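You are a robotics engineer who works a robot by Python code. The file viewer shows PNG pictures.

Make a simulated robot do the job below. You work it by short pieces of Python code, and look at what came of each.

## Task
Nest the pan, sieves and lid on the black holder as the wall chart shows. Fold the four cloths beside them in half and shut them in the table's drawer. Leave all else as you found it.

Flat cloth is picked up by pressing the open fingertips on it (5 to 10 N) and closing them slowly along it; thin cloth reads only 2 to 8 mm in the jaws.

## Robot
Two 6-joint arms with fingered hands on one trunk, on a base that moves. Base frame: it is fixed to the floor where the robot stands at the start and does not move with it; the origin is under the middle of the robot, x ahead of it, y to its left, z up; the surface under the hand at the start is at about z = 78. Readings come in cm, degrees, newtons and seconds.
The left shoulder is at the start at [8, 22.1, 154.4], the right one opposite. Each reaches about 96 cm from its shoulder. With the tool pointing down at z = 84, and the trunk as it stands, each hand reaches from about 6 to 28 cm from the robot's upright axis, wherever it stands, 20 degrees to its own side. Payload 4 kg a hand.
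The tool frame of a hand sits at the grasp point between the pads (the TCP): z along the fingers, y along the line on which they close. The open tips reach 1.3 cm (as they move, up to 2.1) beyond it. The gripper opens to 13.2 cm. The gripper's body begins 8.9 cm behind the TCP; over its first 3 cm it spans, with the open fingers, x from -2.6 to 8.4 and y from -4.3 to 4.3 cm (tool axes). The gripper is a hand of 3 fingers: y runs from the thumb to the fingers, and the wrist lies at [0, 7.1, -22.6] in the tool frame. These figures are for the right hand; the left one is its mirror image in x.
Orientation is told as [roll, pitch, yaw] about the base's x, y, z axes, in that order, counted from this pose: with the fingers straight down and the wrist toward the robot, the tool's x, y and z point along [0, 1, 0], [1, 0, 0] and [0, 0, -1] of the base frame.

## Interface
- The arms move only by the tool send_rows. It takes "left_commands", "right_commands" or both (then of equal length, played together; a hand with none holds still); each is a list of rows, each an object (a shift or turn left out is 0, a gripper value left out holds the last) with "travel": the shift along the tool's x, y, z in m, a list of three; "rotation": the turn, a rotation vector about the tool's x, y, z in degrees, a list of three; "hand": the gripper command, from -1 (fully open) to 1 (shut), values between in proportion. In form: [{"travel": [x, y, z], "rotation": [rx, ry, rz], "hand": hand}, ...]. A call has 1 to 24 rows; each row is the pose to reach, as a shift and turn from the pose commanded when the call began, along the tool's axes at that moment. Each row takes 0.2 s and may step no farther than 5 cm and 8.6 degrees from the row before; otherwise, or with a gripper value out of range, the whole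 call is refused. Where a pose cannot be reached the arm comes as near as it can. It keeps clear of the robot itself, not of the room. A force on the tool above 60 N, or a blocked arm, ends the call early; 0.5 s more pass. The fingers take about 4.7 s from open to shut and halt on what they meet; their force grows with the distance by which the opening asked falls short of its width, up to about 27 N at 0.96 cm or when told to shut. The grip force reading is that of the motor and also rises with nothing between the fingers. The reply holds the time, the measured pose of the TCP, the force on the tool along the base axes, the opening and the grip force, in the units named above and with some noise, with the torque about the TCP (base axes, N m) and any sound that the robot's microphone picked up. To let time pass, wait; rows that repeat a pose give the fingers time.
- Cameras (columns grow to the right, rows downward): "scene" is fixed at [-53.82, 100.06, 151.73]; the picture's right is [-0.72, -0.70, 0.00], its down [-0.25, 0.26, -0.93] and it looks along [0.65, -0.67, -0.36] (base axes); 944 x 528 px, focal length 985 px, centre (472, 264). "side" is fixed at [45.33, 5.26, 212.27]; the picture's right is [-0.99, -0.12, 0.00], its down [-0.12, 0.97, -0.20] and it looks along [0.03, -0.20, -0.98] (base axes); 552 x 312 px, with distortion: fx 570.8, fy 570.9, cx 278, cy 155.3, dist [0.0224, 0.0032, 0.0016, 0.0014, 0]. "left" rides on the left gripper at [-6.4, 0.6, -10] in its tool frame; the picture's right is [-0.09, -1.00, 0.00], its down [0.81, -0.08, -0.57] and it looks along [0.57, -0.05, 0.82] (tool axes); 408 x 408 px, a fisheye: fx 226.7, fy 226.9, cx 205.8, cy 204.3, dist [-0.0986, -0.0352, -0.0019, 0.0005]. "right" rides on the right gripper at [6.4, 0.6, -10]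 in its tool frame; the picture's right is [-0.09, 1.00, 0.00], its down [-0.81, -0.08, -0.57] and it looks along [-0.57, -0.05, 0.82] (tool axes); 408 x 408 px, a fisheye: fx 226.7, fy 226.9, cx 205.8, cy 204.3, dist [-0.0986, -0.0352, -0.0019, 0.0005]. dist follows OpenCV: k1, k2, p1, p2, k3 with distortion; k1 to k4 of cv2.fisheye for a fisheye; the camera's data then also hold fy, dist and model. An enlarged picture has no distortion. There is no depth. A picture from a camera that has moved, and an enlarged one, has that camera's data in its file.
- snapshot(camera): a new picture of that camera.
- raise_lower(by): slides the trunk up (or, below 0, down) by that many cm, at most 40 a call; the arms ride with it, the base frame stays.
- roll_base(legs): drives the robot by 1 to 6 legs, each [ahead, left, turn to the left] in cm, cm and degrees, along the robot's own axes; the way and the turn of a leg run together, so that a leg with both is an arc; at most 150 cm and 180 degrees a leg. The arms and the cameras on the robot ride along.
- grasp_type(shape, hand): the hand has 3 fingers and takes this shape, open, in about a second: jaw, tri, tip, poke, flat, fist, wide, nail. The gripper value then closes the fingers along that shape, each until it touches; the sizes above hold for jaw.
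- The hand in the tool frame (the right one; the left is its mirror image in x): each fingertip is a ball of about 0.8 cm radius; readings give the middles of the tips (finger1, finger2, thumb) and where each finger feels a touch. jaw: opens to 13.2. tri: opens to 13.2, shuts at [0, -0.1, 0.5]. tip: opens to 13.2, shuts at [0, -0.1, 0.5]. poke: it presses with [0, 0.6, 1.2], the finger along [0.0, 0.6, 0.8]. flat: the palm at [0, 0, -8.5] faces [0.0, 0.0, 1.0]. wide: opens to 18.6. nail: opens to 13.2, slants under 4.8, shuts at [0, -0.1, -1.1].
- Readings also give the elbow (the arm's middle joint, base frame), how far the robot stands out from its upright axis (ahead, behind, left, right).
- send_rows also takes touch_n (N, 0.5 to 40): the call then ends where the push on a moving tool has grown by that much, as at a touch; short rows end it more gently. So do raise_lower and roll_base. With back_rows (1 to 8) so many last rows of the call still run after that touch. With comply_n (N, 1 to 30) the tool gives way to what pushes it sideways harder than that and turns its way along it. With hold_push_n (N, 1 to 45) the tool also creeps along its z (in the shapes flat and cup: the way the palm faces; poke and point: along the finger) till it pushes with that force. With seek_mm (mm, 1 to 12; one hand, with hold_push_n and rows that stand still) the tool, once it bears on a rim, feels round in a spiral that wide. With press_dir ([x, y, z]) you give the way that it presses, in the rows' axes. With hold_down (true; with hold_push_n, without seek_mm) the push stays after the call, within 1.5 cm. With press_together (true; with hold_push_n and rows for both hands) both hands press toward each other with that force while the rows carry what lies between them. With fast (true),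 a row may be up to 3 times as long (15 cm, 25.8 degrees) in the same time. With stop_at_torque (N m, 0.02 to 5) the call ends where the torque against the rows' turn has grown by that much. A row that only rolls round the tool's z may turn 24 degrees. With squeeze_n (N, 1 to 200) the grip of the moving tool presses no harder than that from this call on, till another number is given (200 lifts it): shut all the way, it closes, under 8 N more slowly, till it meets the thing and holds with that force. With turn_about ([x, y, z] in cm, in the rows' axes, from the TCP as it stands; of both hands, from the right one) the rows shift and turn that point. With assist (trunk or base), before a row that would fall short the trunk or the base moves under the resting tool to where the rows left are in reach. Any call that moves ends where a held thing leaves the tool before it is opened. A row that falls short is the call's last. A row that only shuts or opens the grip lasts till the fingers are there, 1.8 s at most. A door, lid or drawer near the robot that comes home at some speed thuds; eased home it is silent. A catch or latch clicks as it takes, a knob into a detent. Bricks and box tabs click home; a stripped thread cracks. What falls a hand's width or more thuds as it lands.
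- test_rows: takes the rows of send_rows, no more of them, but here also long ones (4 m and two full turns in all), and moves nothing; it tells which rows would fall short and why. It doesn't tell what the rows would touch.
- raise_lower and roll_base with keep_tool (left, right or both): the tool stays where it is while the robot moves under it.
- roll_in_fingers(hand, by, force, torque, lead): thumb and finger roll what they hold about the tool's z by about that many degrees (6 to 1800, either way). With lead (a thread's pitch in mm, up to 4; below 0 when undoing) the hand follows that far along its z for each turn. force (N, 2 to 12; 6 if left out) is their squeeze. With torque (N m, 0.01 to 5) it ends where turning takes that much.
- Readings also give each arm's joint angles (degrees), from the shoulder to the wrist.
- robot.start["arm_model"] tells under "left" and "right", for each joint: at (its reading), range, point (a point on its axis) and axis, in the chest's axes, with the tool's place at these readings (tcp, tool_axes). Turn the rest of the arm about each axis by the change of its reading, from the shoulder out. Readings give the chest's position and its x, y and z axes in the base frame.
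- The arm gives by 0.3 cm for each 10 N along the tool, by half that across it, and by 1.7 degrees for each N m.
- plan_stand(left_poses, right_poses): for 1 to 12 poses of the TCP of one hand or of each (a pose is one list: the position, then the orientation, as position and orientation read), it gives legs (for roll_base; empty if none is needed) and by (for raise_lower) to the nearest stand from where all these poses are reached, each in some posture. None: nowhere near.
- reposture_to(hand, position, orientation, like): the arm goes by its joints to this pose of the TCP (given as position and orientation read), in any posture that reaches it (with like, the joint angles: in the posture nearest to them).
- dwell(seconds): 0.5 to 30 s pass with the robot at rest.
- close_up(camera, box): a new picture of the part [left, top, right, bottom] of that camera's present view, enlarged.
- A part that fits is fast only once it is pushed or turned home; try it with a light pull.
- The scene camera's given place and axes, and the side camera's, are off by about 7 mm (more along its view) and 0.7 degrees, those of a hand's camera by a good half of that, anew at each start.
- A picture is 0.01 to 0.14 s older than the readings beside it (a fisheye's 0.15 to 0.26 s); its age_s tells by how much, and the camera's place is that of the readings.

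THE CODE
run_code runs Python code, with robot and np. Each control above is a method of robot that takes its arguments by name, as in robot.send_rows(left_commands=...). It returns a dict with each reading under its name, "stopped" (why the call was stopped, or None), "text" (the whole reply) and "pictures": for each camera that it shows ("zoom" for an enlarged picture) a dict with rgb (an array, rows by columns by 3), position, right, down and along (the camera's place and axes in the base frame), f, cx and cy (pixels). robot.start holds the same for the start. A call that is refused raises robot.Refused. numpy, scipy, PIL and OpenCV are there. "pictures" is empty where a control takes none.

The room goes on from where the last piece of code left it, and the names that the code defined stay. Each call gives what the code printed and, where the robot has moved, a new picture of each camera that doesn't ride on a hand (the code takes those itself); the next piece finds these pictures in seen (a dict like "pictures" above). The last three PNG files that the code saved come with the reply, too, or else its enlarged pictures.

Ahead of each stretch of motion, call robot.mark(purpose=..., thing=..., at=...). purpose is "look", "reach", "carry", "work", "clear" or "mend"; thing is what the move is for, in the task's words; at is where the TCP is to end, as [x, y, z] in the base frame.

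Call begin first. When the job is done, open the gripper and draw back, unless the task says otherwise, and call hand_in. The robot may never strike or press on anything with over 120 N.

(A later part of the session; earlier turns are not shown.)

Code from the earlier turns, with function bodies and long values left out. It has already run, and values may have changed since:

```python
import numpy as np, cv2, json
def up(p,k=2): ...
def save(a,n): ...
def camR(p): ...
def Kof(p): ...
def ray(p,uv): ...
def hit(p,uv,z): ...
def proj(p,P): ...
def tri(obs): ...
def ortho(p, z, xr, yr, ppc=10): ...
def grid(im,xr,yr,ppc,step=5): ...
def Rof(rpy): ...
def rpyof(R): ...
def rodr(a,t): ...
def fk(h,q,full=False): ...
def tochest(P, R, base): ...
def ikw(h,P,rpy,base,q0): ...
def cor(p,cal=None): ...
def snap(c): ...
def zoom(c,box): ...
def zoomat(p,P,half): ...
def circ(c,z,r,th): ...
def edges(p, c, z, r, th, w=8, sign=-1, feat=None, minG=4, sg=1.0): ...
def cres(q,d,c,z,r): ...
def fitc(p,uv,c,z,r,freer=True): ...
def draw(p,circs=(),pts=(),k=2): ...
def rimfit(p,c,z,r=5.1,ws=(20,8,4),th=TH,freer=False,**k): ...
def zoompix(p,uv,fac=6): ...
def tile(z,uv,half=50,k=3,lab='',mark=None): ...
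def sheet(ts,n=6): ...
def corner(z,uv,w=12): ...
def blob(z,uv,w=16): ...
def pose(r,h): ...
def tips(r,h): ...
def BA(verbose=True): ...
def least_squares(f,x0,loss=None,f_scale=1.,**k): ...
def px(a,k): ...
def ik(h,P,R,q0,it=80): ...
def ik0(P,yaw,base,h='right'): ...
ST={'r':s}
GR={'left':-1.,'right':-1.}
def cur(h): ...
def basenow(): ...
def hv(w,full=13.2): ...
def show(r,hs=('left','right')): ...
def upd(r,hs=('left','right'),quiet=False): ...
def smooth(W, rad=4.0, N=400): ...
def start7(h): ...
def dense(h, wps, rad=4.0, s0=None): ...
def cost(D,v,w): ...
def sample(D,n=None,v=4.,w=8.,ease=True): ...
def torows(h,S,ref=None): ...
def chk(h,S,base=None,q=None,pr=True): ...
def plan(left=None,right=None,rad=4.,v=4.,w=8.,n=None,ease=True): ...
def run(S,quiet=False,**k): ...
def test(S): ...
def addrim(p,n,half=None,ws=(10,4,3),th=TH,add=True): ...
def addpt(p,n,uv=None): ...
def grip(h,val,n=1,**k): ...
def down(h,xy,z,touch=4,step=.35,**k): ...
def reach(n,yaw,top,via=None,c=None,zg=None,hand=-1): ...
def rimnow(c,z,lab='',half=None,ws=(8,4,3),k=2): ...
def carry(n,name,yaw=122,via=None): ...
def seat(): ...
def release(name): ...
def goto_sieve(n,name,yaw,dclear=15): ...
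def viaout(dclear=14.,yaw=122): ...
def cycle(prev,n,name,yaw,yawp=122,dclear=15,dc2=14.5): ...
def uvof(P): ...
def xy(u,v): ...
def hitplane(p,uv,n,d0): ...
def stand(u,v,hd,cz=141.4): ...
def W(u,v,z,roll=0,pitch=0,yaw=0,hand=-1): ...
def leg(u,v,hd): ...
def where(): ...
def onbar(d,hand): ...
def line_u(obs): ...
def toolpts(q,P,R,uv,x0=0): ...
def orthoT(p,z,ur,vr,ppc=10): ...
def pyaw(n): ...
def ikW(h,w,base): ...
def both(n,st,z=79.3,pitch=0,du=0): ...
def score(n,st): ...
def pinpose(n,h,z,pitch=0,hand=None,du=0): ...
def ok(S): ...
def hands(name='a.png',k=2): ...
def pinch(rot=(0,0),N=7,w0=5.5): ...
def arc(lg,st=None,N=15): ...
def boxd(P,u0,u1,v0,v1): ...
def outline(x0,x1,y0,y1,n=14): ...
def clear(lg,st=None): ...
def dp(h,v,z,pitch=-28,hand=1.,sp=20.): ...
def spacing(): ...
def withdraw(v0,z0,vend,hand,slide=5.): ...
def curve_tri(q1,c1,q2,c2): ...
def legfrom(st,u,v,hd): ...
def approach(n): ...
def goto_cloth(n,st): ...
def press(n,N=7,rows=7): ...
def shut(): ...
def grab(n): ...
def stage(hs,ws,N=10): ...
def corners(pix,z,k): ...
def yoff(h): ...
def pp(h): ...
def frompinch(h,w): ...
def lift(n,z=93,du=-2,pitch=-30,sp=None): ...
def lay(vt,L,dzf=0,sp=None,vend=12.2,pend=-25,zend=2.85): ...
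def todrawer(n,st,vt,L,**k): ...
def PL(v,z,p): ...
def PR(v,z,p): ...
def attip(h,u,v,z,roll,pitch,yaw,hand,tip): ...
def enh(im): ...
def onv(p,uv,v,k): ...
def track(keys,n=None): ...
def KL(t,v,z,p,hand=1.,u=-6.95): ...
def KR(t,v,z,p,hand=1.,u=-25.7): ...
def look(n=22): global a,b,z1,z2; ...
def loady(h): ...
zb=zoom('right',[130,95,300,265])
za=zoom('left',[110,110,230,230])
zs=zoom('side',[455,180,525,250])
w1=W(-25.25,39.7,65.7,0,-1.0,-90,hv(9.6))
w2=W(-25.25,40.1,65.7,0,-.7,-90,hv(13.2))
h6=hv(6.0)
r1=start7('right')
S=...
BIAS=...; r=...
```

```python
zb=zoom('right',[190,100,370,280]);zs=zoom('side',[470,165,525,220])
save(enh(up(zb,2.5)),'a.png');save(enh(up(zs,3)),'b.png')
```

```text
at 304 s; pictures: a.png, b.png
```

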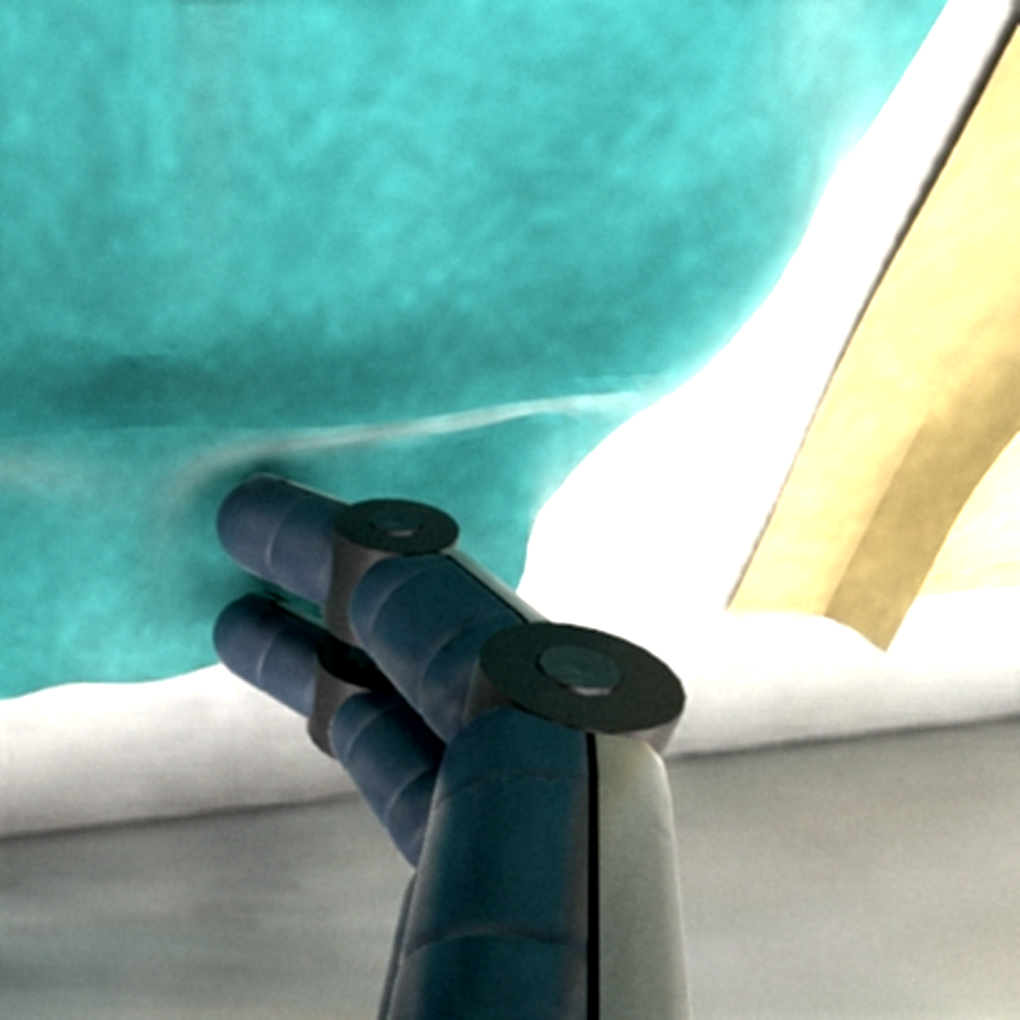

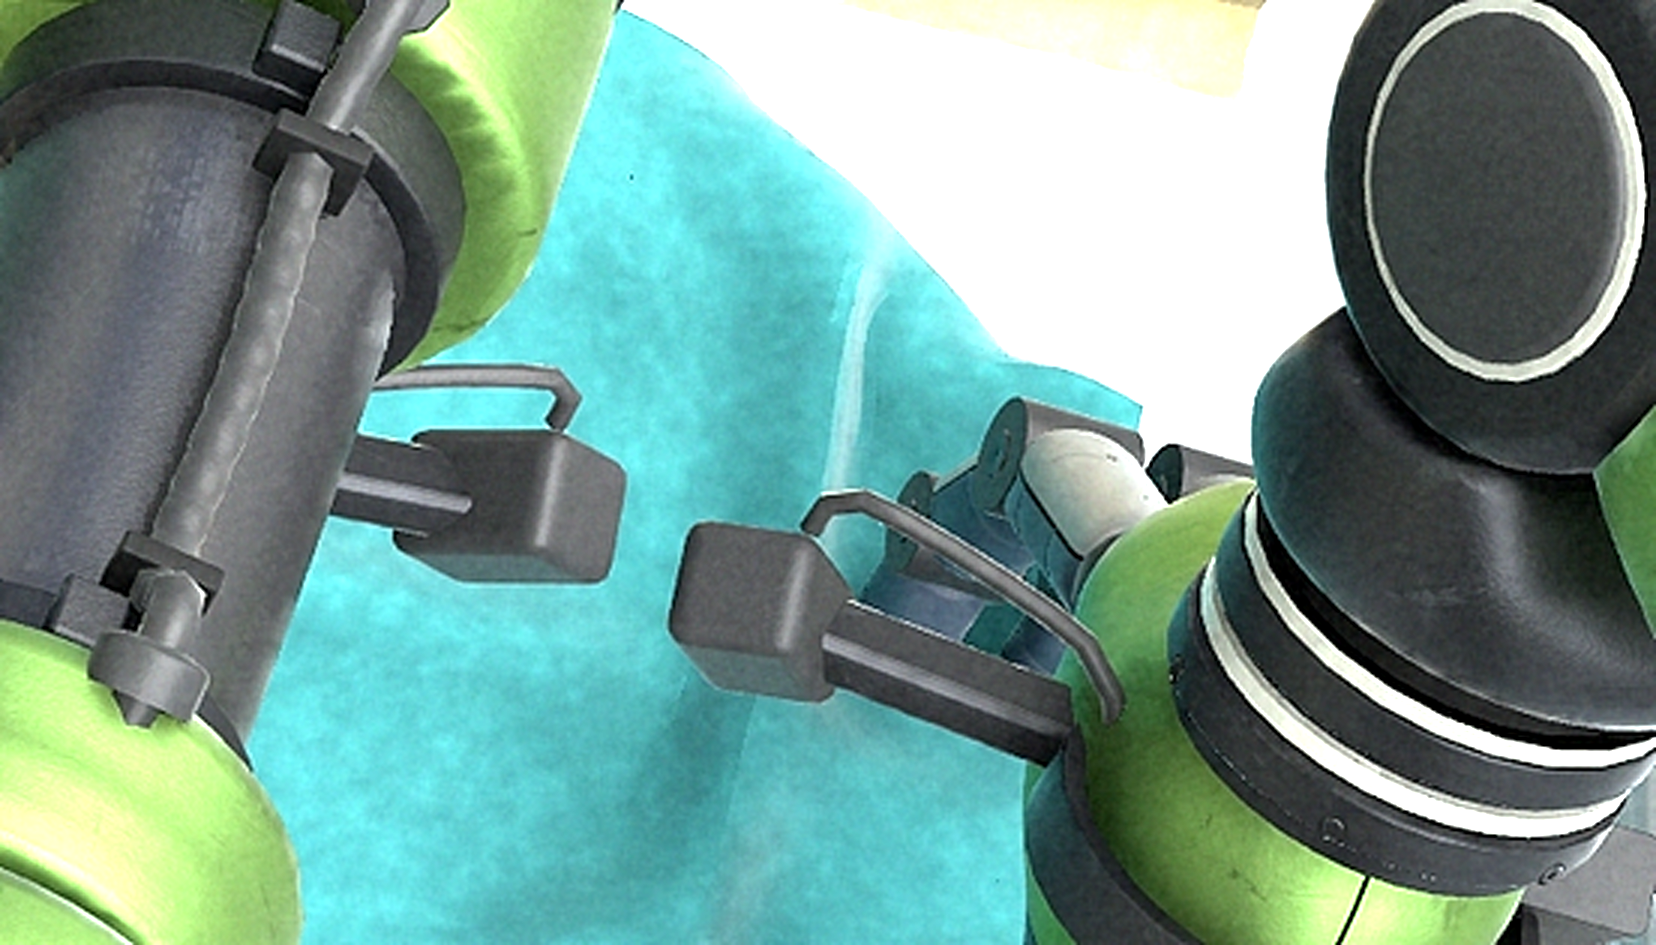

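```python
w0=W(-26.0,40.0,66.05,0,-.7,-90,hv(8.4))
S=track({'right':[(2,W(-25.7,41,67.2,0,-.6,-93,hv(6.8))),(5,W(-26,40,66.9,0,-.7,-90,hv(8.4))),(7,w0)]})
r=run(S);where()
w1=W(-26.0,40.0,65.7,0,-.7,-90,hv(8.4));w2=W(-26,38.6,65.7,0,-.6,-90,hv(13.0))
S=track({'right':[(1,w1),(4,w1),(13,w2),(15,w2)]})
r=run(S,hold_push_n=22);where();print(r['right_fingertips'],loady('right'));look()
```

```text
right margins [16, 16, 15, 15, 16, 16, 18] [-20.   5.   0.  55.  15. -97.  21.]
t 306.5 stop=None
 r [-11.62, -17.28, 66.12] [0.0, -0.9, -95.2] F[-0.3, 1.3, -0.4] T[-0.22, -0.05, -0.02] w8.48 g0.0 q[-20, 5, 0, 57, 15, -98, 21] 
  chest [-1.3, 16.77, 145.65] [-1.02, 16.49, -90.9] ["right joints allow a turn about the tool's z of: [140.0, -190.0]"]
base uv [-18.39  74.53] hd -86.0 | L [-7.36 39.83 66.89] R [-26.04  39.97  66.12]
right margins [18, 18, 18, 18, 18, 18, 19, 19, 19, 19, 19, 19, 19, 19, 19] [-19.   8.   0.  51.  14. -96.  19.]
t 310.1 stop=None
 r [-11.58, -18.59, 65.45] [0.1, 0.0, -94.7] F[-0.9, 5.4, 26.7] T[0.54, -0.07, -0.07] w12.99 g0.0 q[-19, 9, 0, 49, 14, -96, 19] 
  chest [-1.25, 17.02, 145.66] [-1.02, 16.5, -90.9] ['left_mean force: [-0.31, -0.03, 0.07]', 'right_mean force: [-1.19, 5.96, 23.46]', 'right_touch: [[1.14, 7.73, 1.13], [-1.23, 7.54, 1.1], -]', "right joints allow a turn about the tool's z of: [140.0, -190.0]"]
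base uv [-18.39  74.54] hd -86.0 | L [-7.41 39.87 66.91] R [-25.88  38.67  65.45]
[[1.18, 7.41, 0.51], [-1.21, 7.55, 0.46], [0.04, -7.77, 0.22]] -2.0
at 310 s; pictures: scene, side, a.png, b.png, c.png
```

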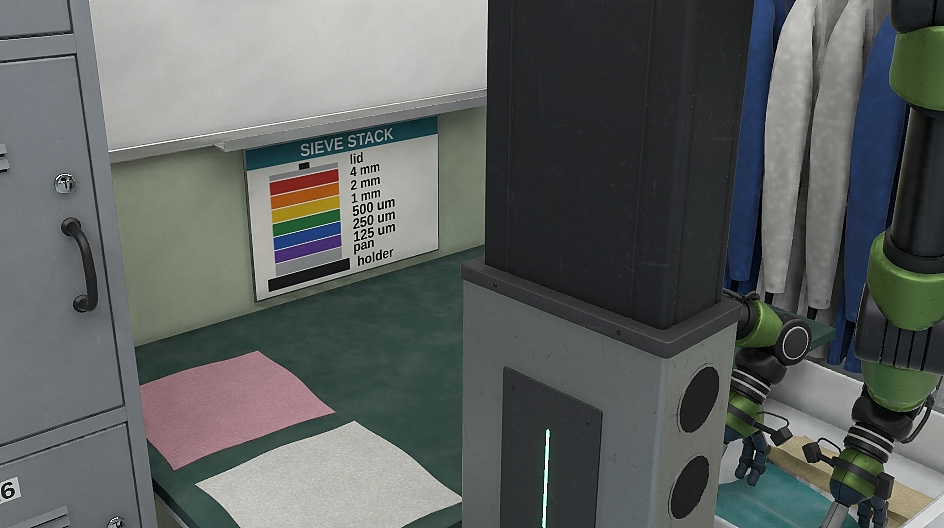

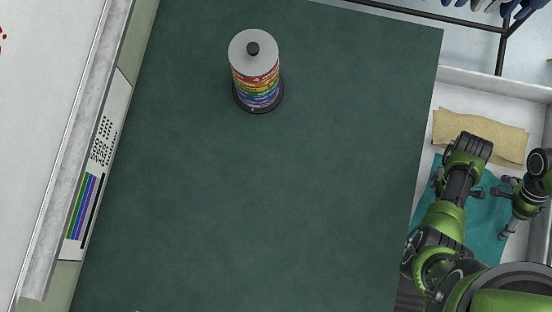

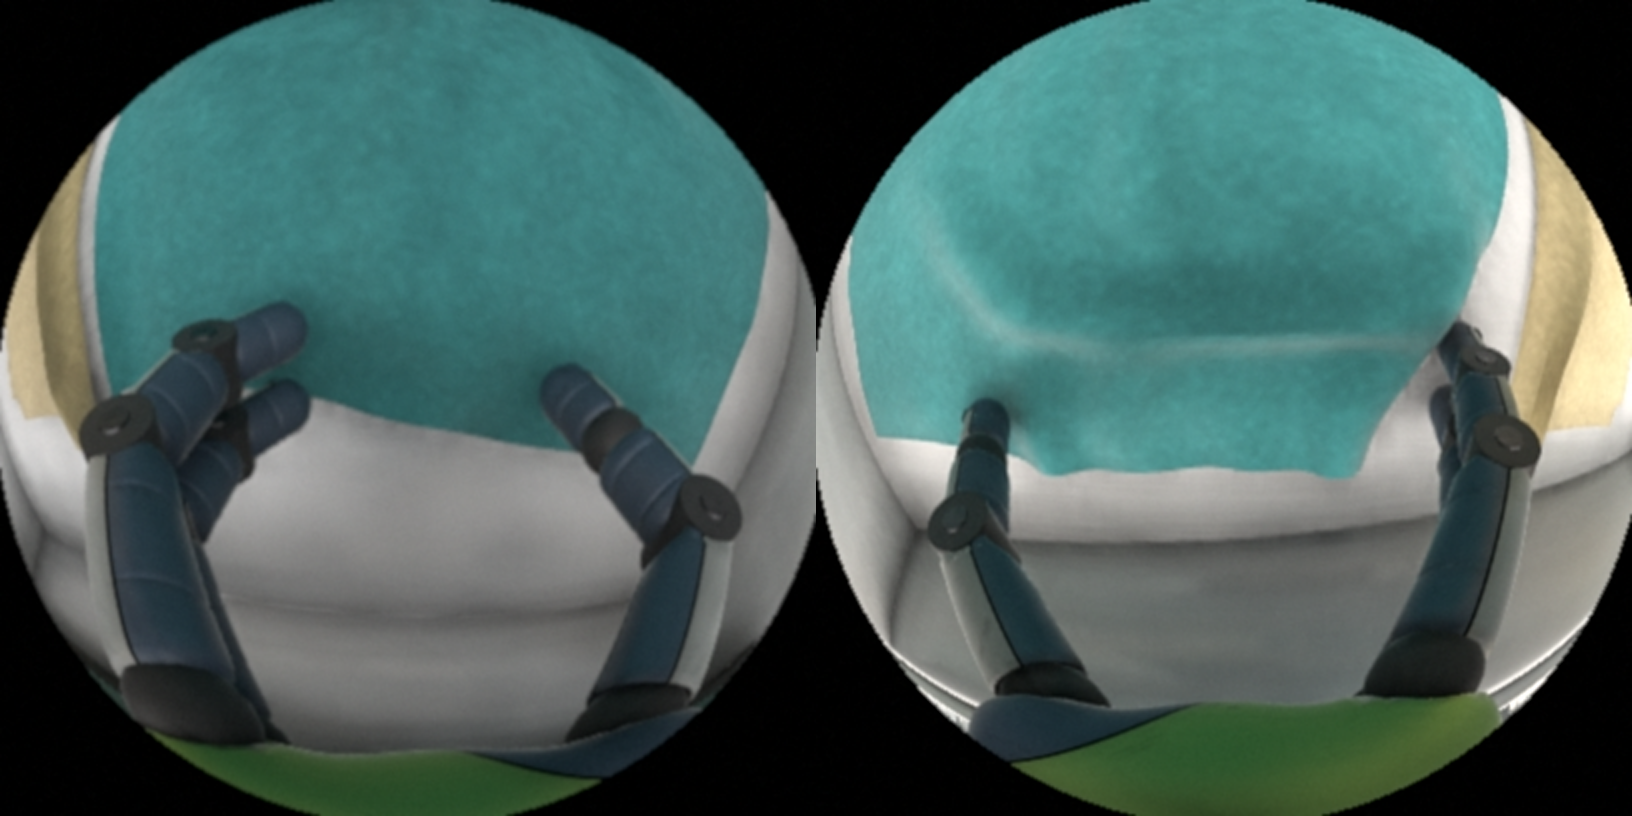

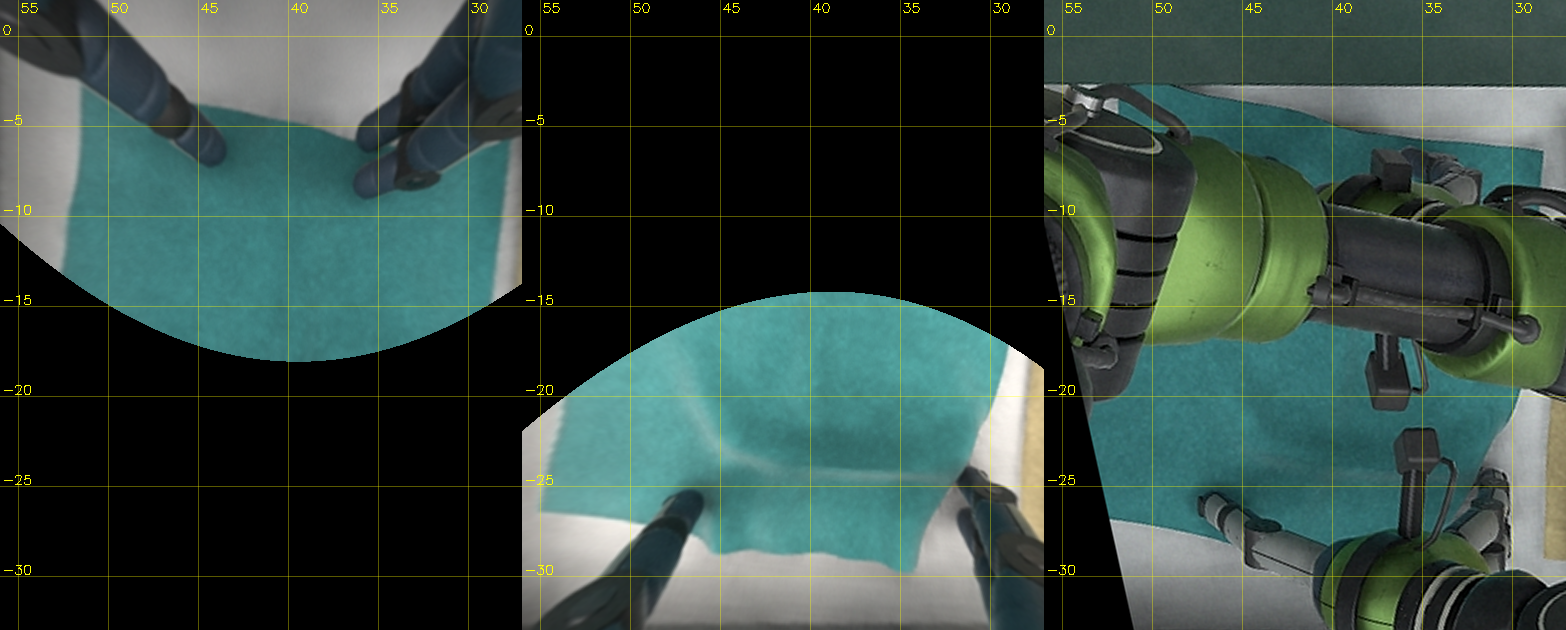

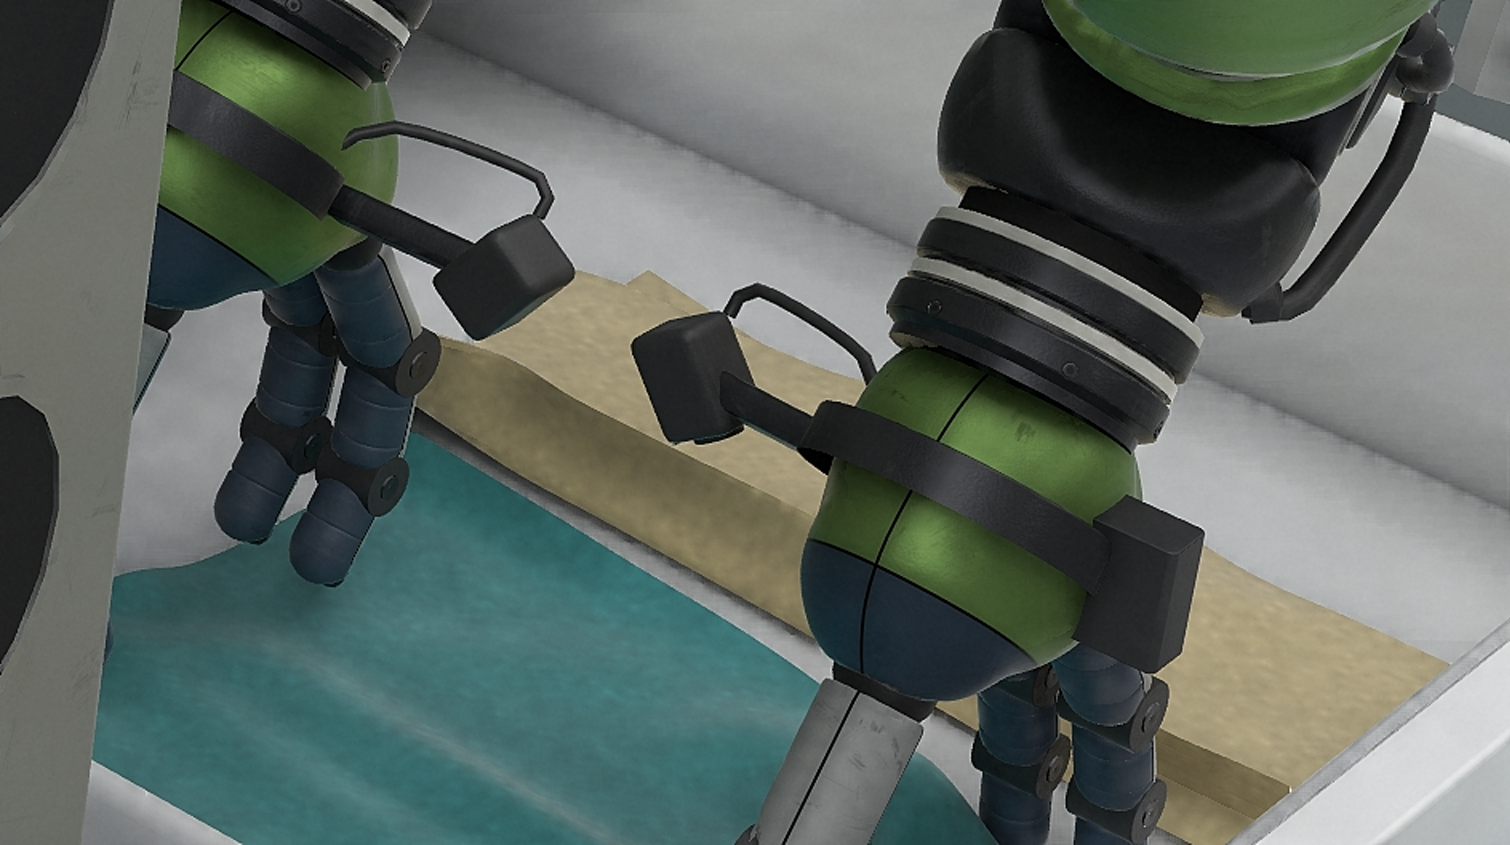

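```python
zb=zoom('right',[225,135,345,255]);zc=zoom('right',[70,160,290,270]);zs=zoom('scene',[800,470,900,528])
save(np.hstack([enh(up(zb,2))]),'a.png');save(enh(up(zc,3)),'b.png')
ur3=(-33,-12);vr3=(26,57)
save(grid(enh(orthoT(snap('right'),64.8,ur3,vr3,40)),ur3,vr3,40),'c.png')
```

```text
at 310 s; pictures: a.png, b.png, c.png
```

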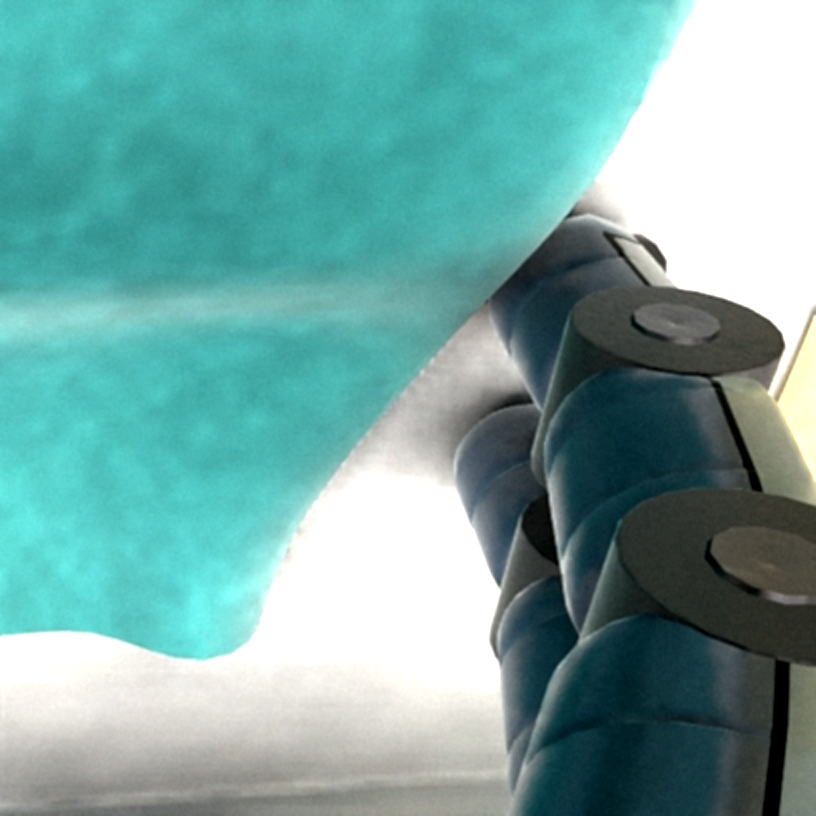

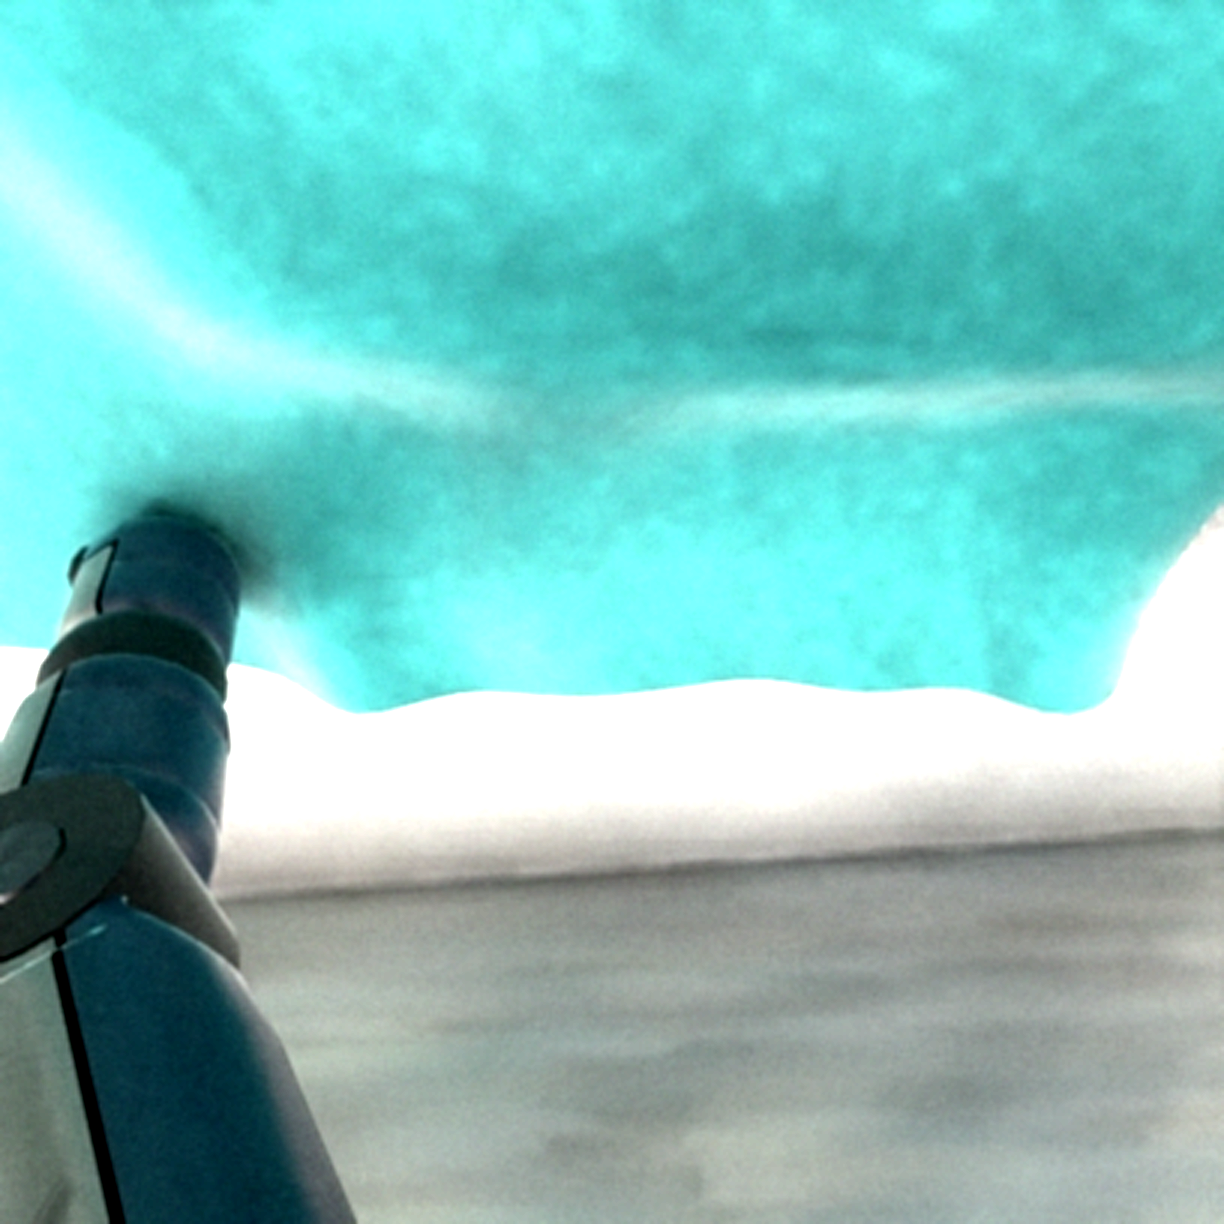

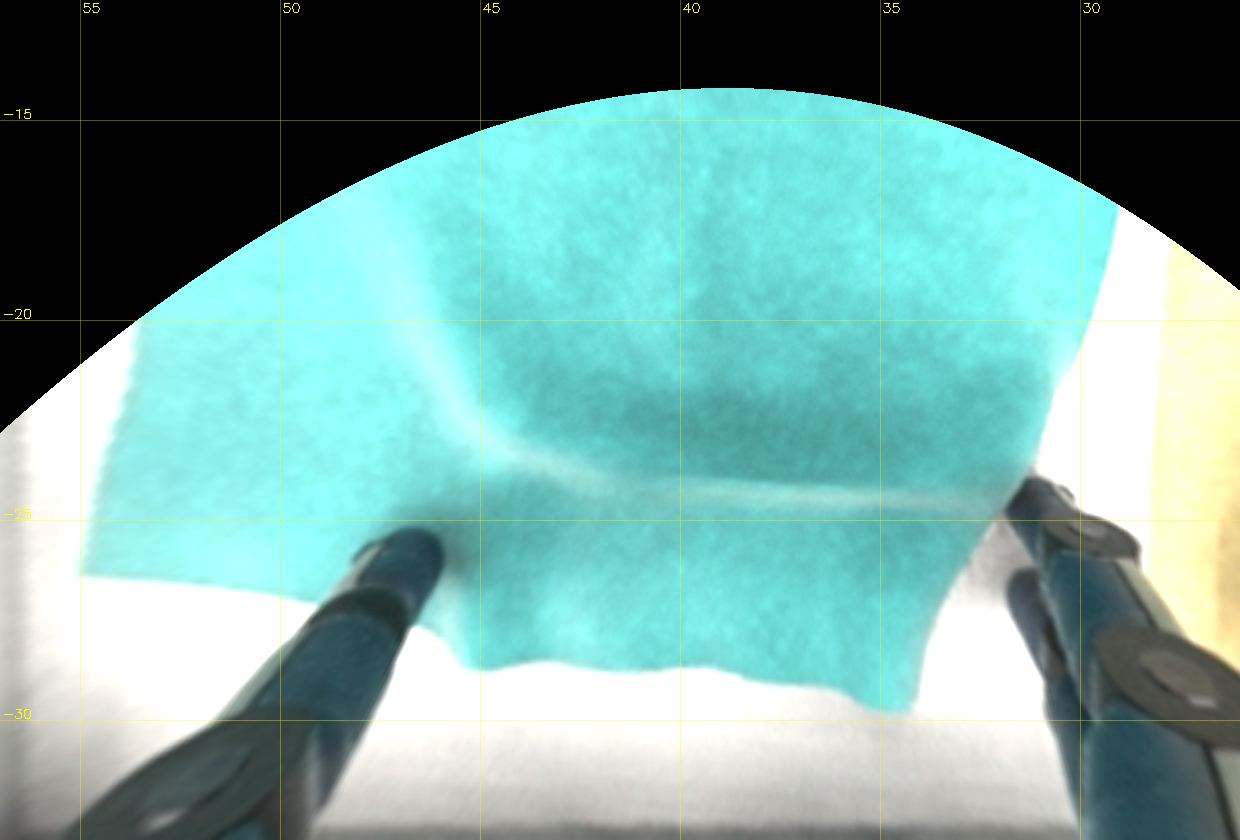

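```python
robot.mark(purpose='mend',thing='teal cloth',at=[*map(float,xy(-16.6,41.3)),65.8])
def loadc(h):
    r=ST['r'];T=np.array(r[h+'_ft_torque'])-BIAS[h][1];F=np.array(r[h+'_contact_force'])-BIAS[h][0];R_=cur(h)[1];N=-F@R_[:,2]
    return dict(N=round(float(N),1),y=round(float(-100*(T@R_[:,0])/N),1),x=round(float(100*(T@R_[:,1])/N),1))
r1=start7('right');r1[2]=67.9;r1[6]=hv(12.6)
S=track({'left':[(8,W(-7.6,39.95,67.0,0,-.2,-97,h6)),(16,W(-7.7,40.0,66.7,0,-.2,-98,h6))],'right':[(3,r1),(9,W(-25.6,41.6,68.2,0,-.5,-96,hv(9.3))),(16,W(-25.5,42.6,67.0,0,-.6,-98,h6))]})
if ok(S):
    r=run(S);where();BIAS={h:(np.array(r[h+'_contact_force']),np.array(r[h+'_ft_torque'])) for h in('left','right')};look()
```

```text
left margins [15, 15, 15, 15, 15, 15, 15, 14, 14, 15, 15, 15, 15, 15, 15, 15] [ -24.   10.    0.   51.    7. -100.   10.]
right margins [17, 15, 14, 13, 13, 13, 14, 14, 14, 14, 15, 15, 16, 16, 17, 17] [-20.   0.   0.  63.  20. -98.  29.]
every row is in reach
t 314.1 stop=None
 l [6.62, -18.84, 66.69] [-0.5, -0.1, -102.7] F[0.2, -0.1, 0.2] T[0.02, 0.02, 0.03] w6.11 g0.1 q[-23, 9, 0, 53, 8, -100, 10]
 r [-10.97, -14.75, 66.17] [-0.1, -1.1, -102.7] F[-0.1, 0.3, 0.0] T[-0.05, 0.0, -0.01] w5.79 g0.1 q[-21, 0, 0, 62, 20, -96, 29] 
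  chest [-1.3, 16.79, 145.65] [-1.02, 16.49, -90.9] ["left joints allow a turn about the tool's z of: [180.0, -150.0]", "right joints allow a turn about the tool's z of: [120.0, -210.0]"]
base uv [-18.39  74.53] hd -86.0 | L [-7.73 39.99 66.69] R [-25.61  42.55  66.17]
at 314 s; pictures: scene, side, a.png, b.png, c.png
```

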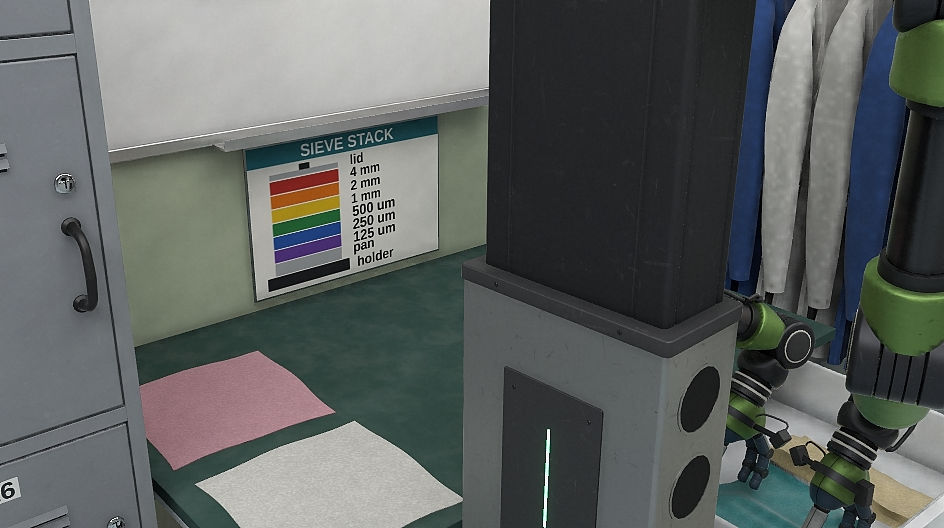

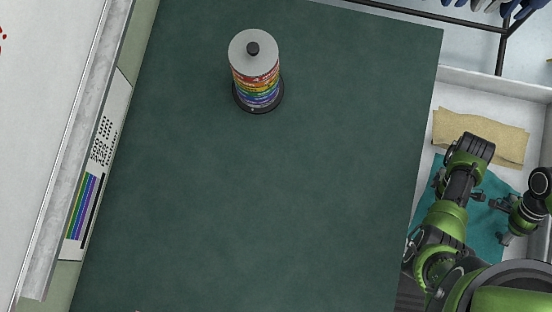

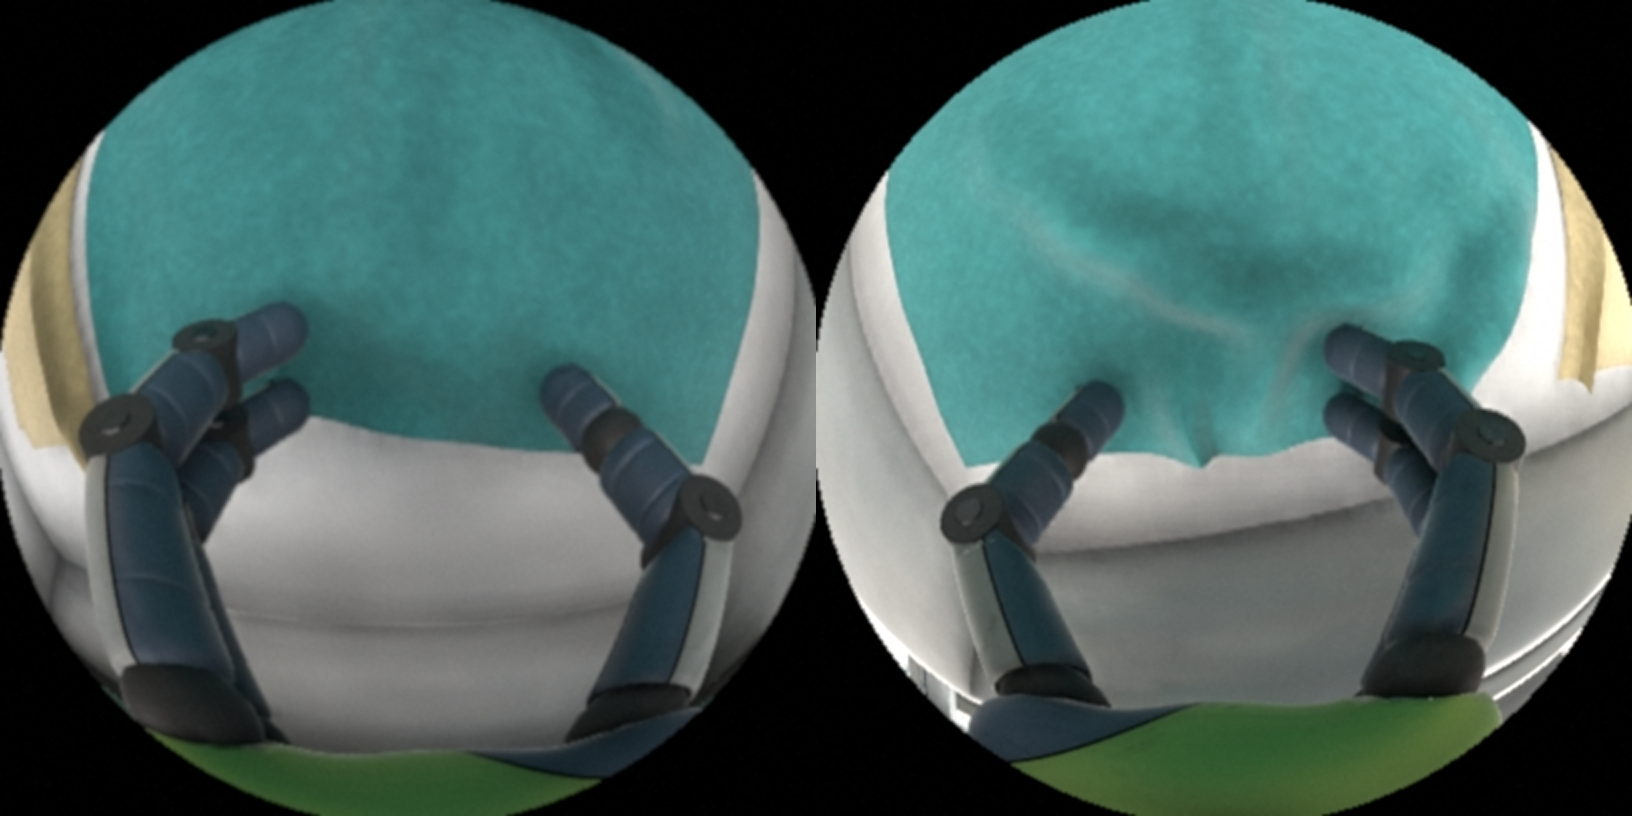

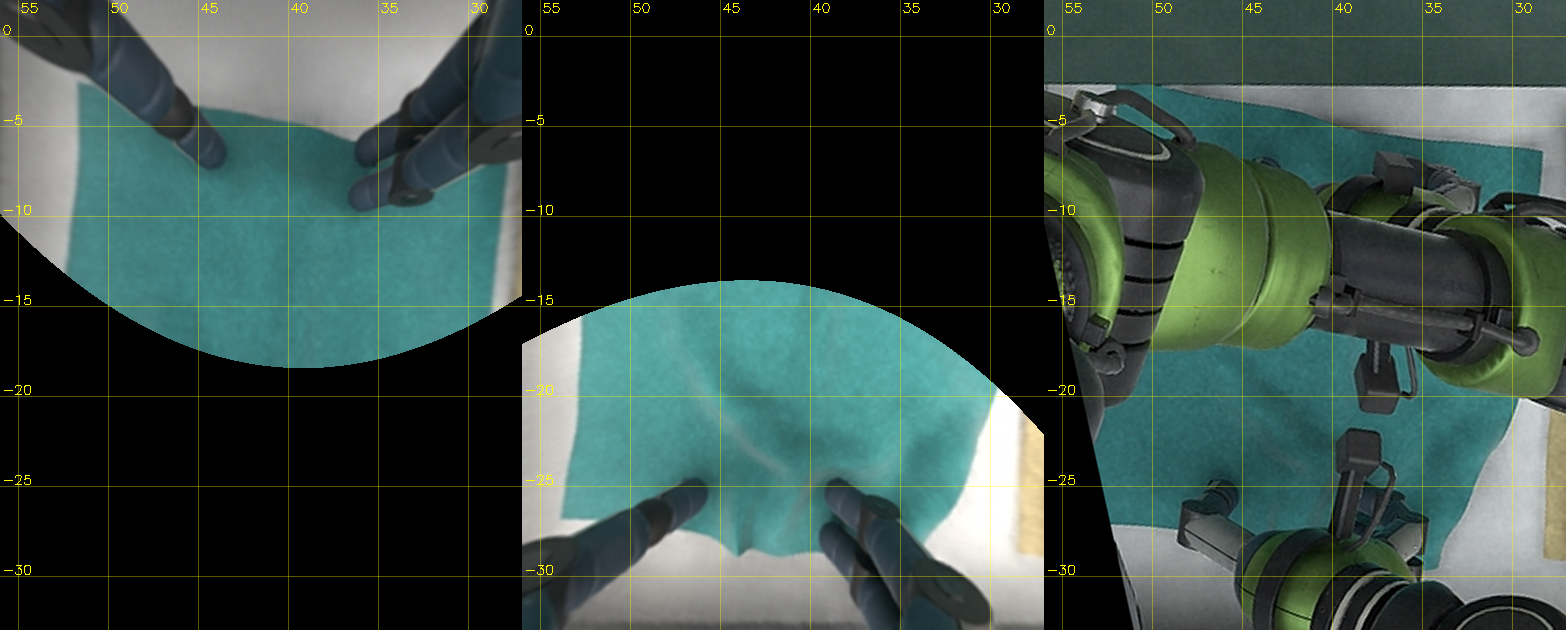

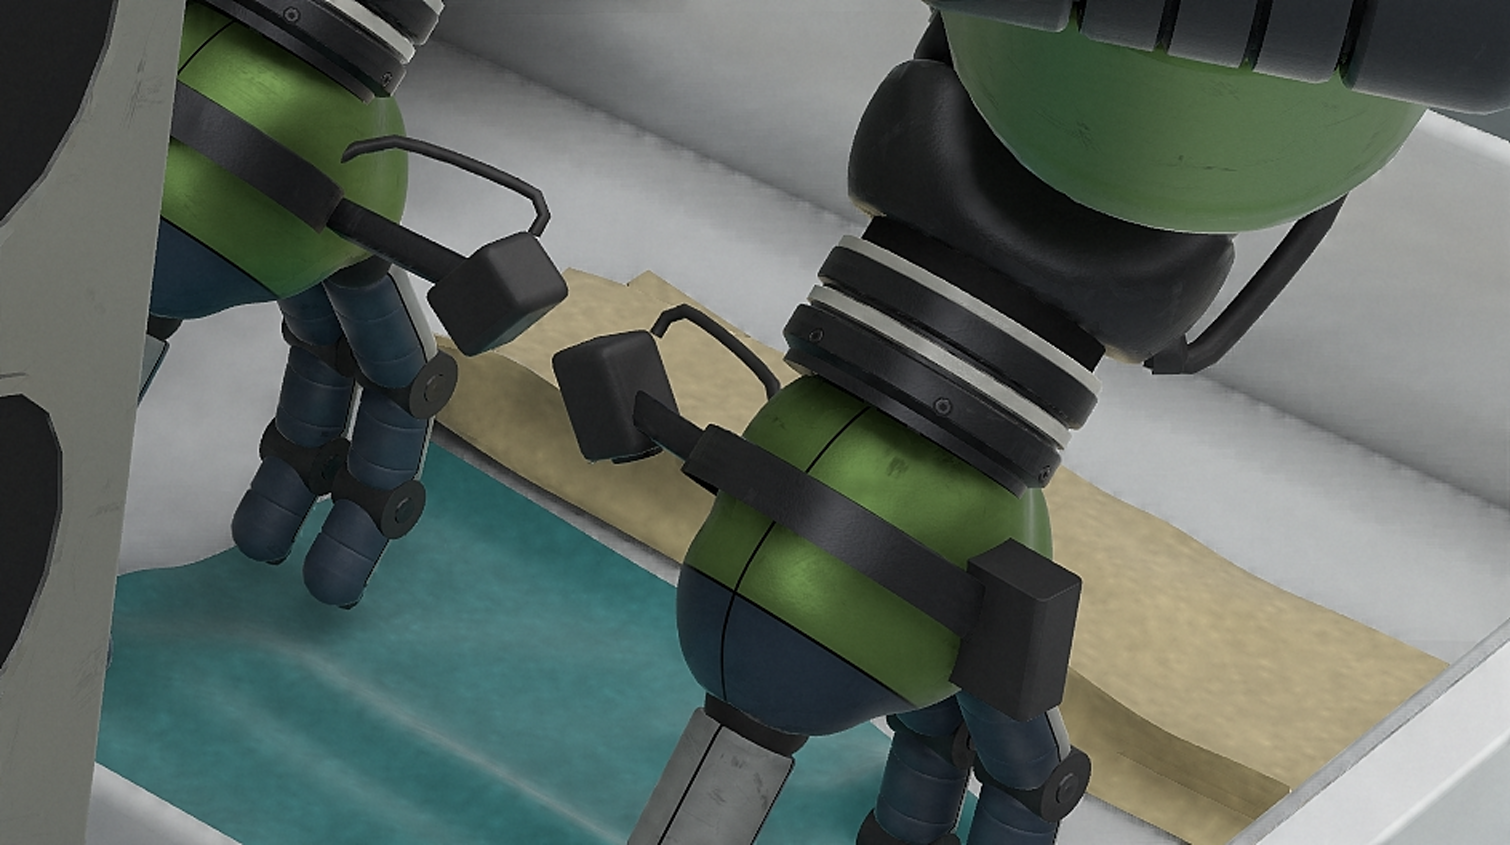

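```python
PL0=np.array(W(-7.7,40.0,65.9,0,-.2,-98,h6));PR0=np.array(W(-25.55,42.65,65.9,0,-.7,-98,h6))
r=run({'left':np.tile(PL0,(6,1)),'right':np.tile(PR0,(6,1))},hold_push_n=10);where()
for h in('left','right'): print(h,loadc(h),r[h+'_fingertips'])
```

```text
t 315.5 stop=None
 l [6.62, -18.95, 65.85] [0.2, -0.2, -103.1] F[-0.2, -0.7, 9.4] T[-0.03, -0.12, 0.04] w6.05 g0.1 q[-24, 10, 0, 49, 7, -98, 10]
 r [-10.89, -14.72, 65.85] [-0.1, -0.7, -103.2] F[-3.0, 0.8, 10.4] T[0.18, -0.14, 0.02] w5.98 g0.0 q[-21, 1, 0, 60, 20, -96, 29] 
  chest [-1.32, 16.94, 145.63] [-1.03, 16.49, -90.9] ['left_mean force: [0.54, -0.39, 12.3]', 'right_mean force: [-3.03, 0.59, 12.12]', 'right_touch: [-, -, [0.09, -4.27, 1.44]]', "left joints allow a turn about the tool's z of: [180.0, -150.0]", "right joints allow a turn about the tool's z of: [120.0, -210.0]"]
base uv [-18.4   74.53] hd -86.0 | L [-7.72 39.88 65.85] R [-25.53  42.59  65.85]
left {'N': 9.2, 'y': 0.2, 'x': 1.6} [[-1.21, 3.83, 0.56], [1.19, 3.8, 0.47], [-0.03, -3.84, 0.39]]
right {'N': 10.4, 'y': -2.5, 'x': 0.8} [[1.24, 3.77, 0.46], [-1.25, 3.77, 0.4], [0.02, -3.91, 0.52]]
at 315 s; pictures: scene, side
```

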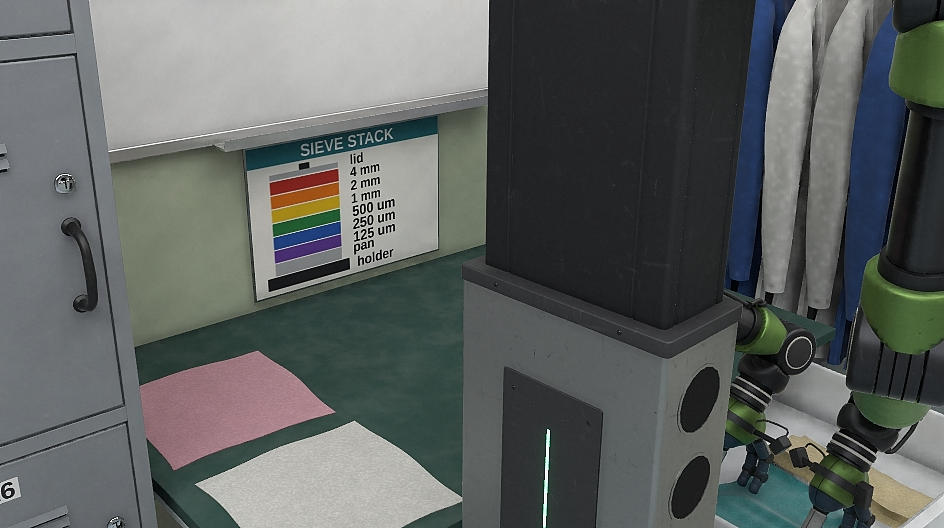

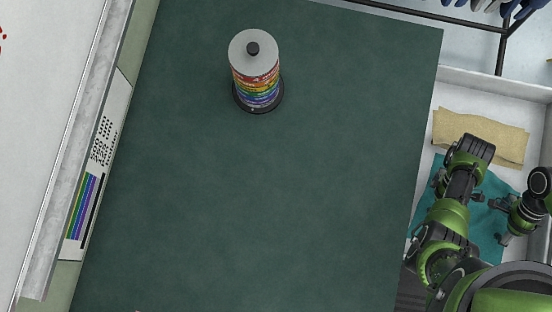

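```python
def shut2(dl=0.,dr=0.,N=10):
    C={h:[{'rotation':[float(d),0,0],'hand':GR[h]}]+[{'rotation':[float(d),0,0],'hand':1.}]*2 for h,d in(('left',dl),('right',dr))}
    r=robot.send_rows(left_commands=C['left'],right_commands=C['right'],hold_push_n=N)
    GR['left']=GR['right']=1.;upd(r);print(r['left_fingertips'],r['right_fingertips']);where();return r
r=shut2(0,.45);look()
```

```text
t 320.1 stop=None
 l [6.61, -18.97, 65.78] [0.1, -0.2, -103.1] F[-0.3, -0.5, 9.6] T[-0.07, 0.03, 0.02] w0.16 g27.0 q[-24, 10, 0, 48, 7, -98, 10]
 r [-10.84, -14.69, 65.81] [0.0, -0.5, -103.1] F[0.7, 1.0, 9.3] T[-0.02, 0.03, 0.02] w0.16 g26.9 q[-21, 1, 0, 60, 20, -96, 29] 
  chest [-1.29, 16.92, 145.66] [-1.02, 16.49, -90.9] ['left_mean force: [-0.88, -0.45, 7.68]', 'right_mean force: [0.49, 0.93, 7.2]', "left joints allow a turn about the tool's z of: [180.0, -150.0]", "right joints allow a turn about the tool's z of: [120.0, -210.0]"]
[[-1.21, 0.35, 0.39], [1.22, 0.3, 0.36], [-0.05, -0.98, 0.25]] [[1.18, 0.1, 0.57], [-1.2, 0.27, 0.41], [-0.05, -1.41, 0.42]]
base uv [-18.39  74.53] hd -86.0 | L [-7.73 39.86 65.78] R [-25.48  42.62  65.81]
at 320 s; pictures: scene, side, a.png, b.png, c.png
```

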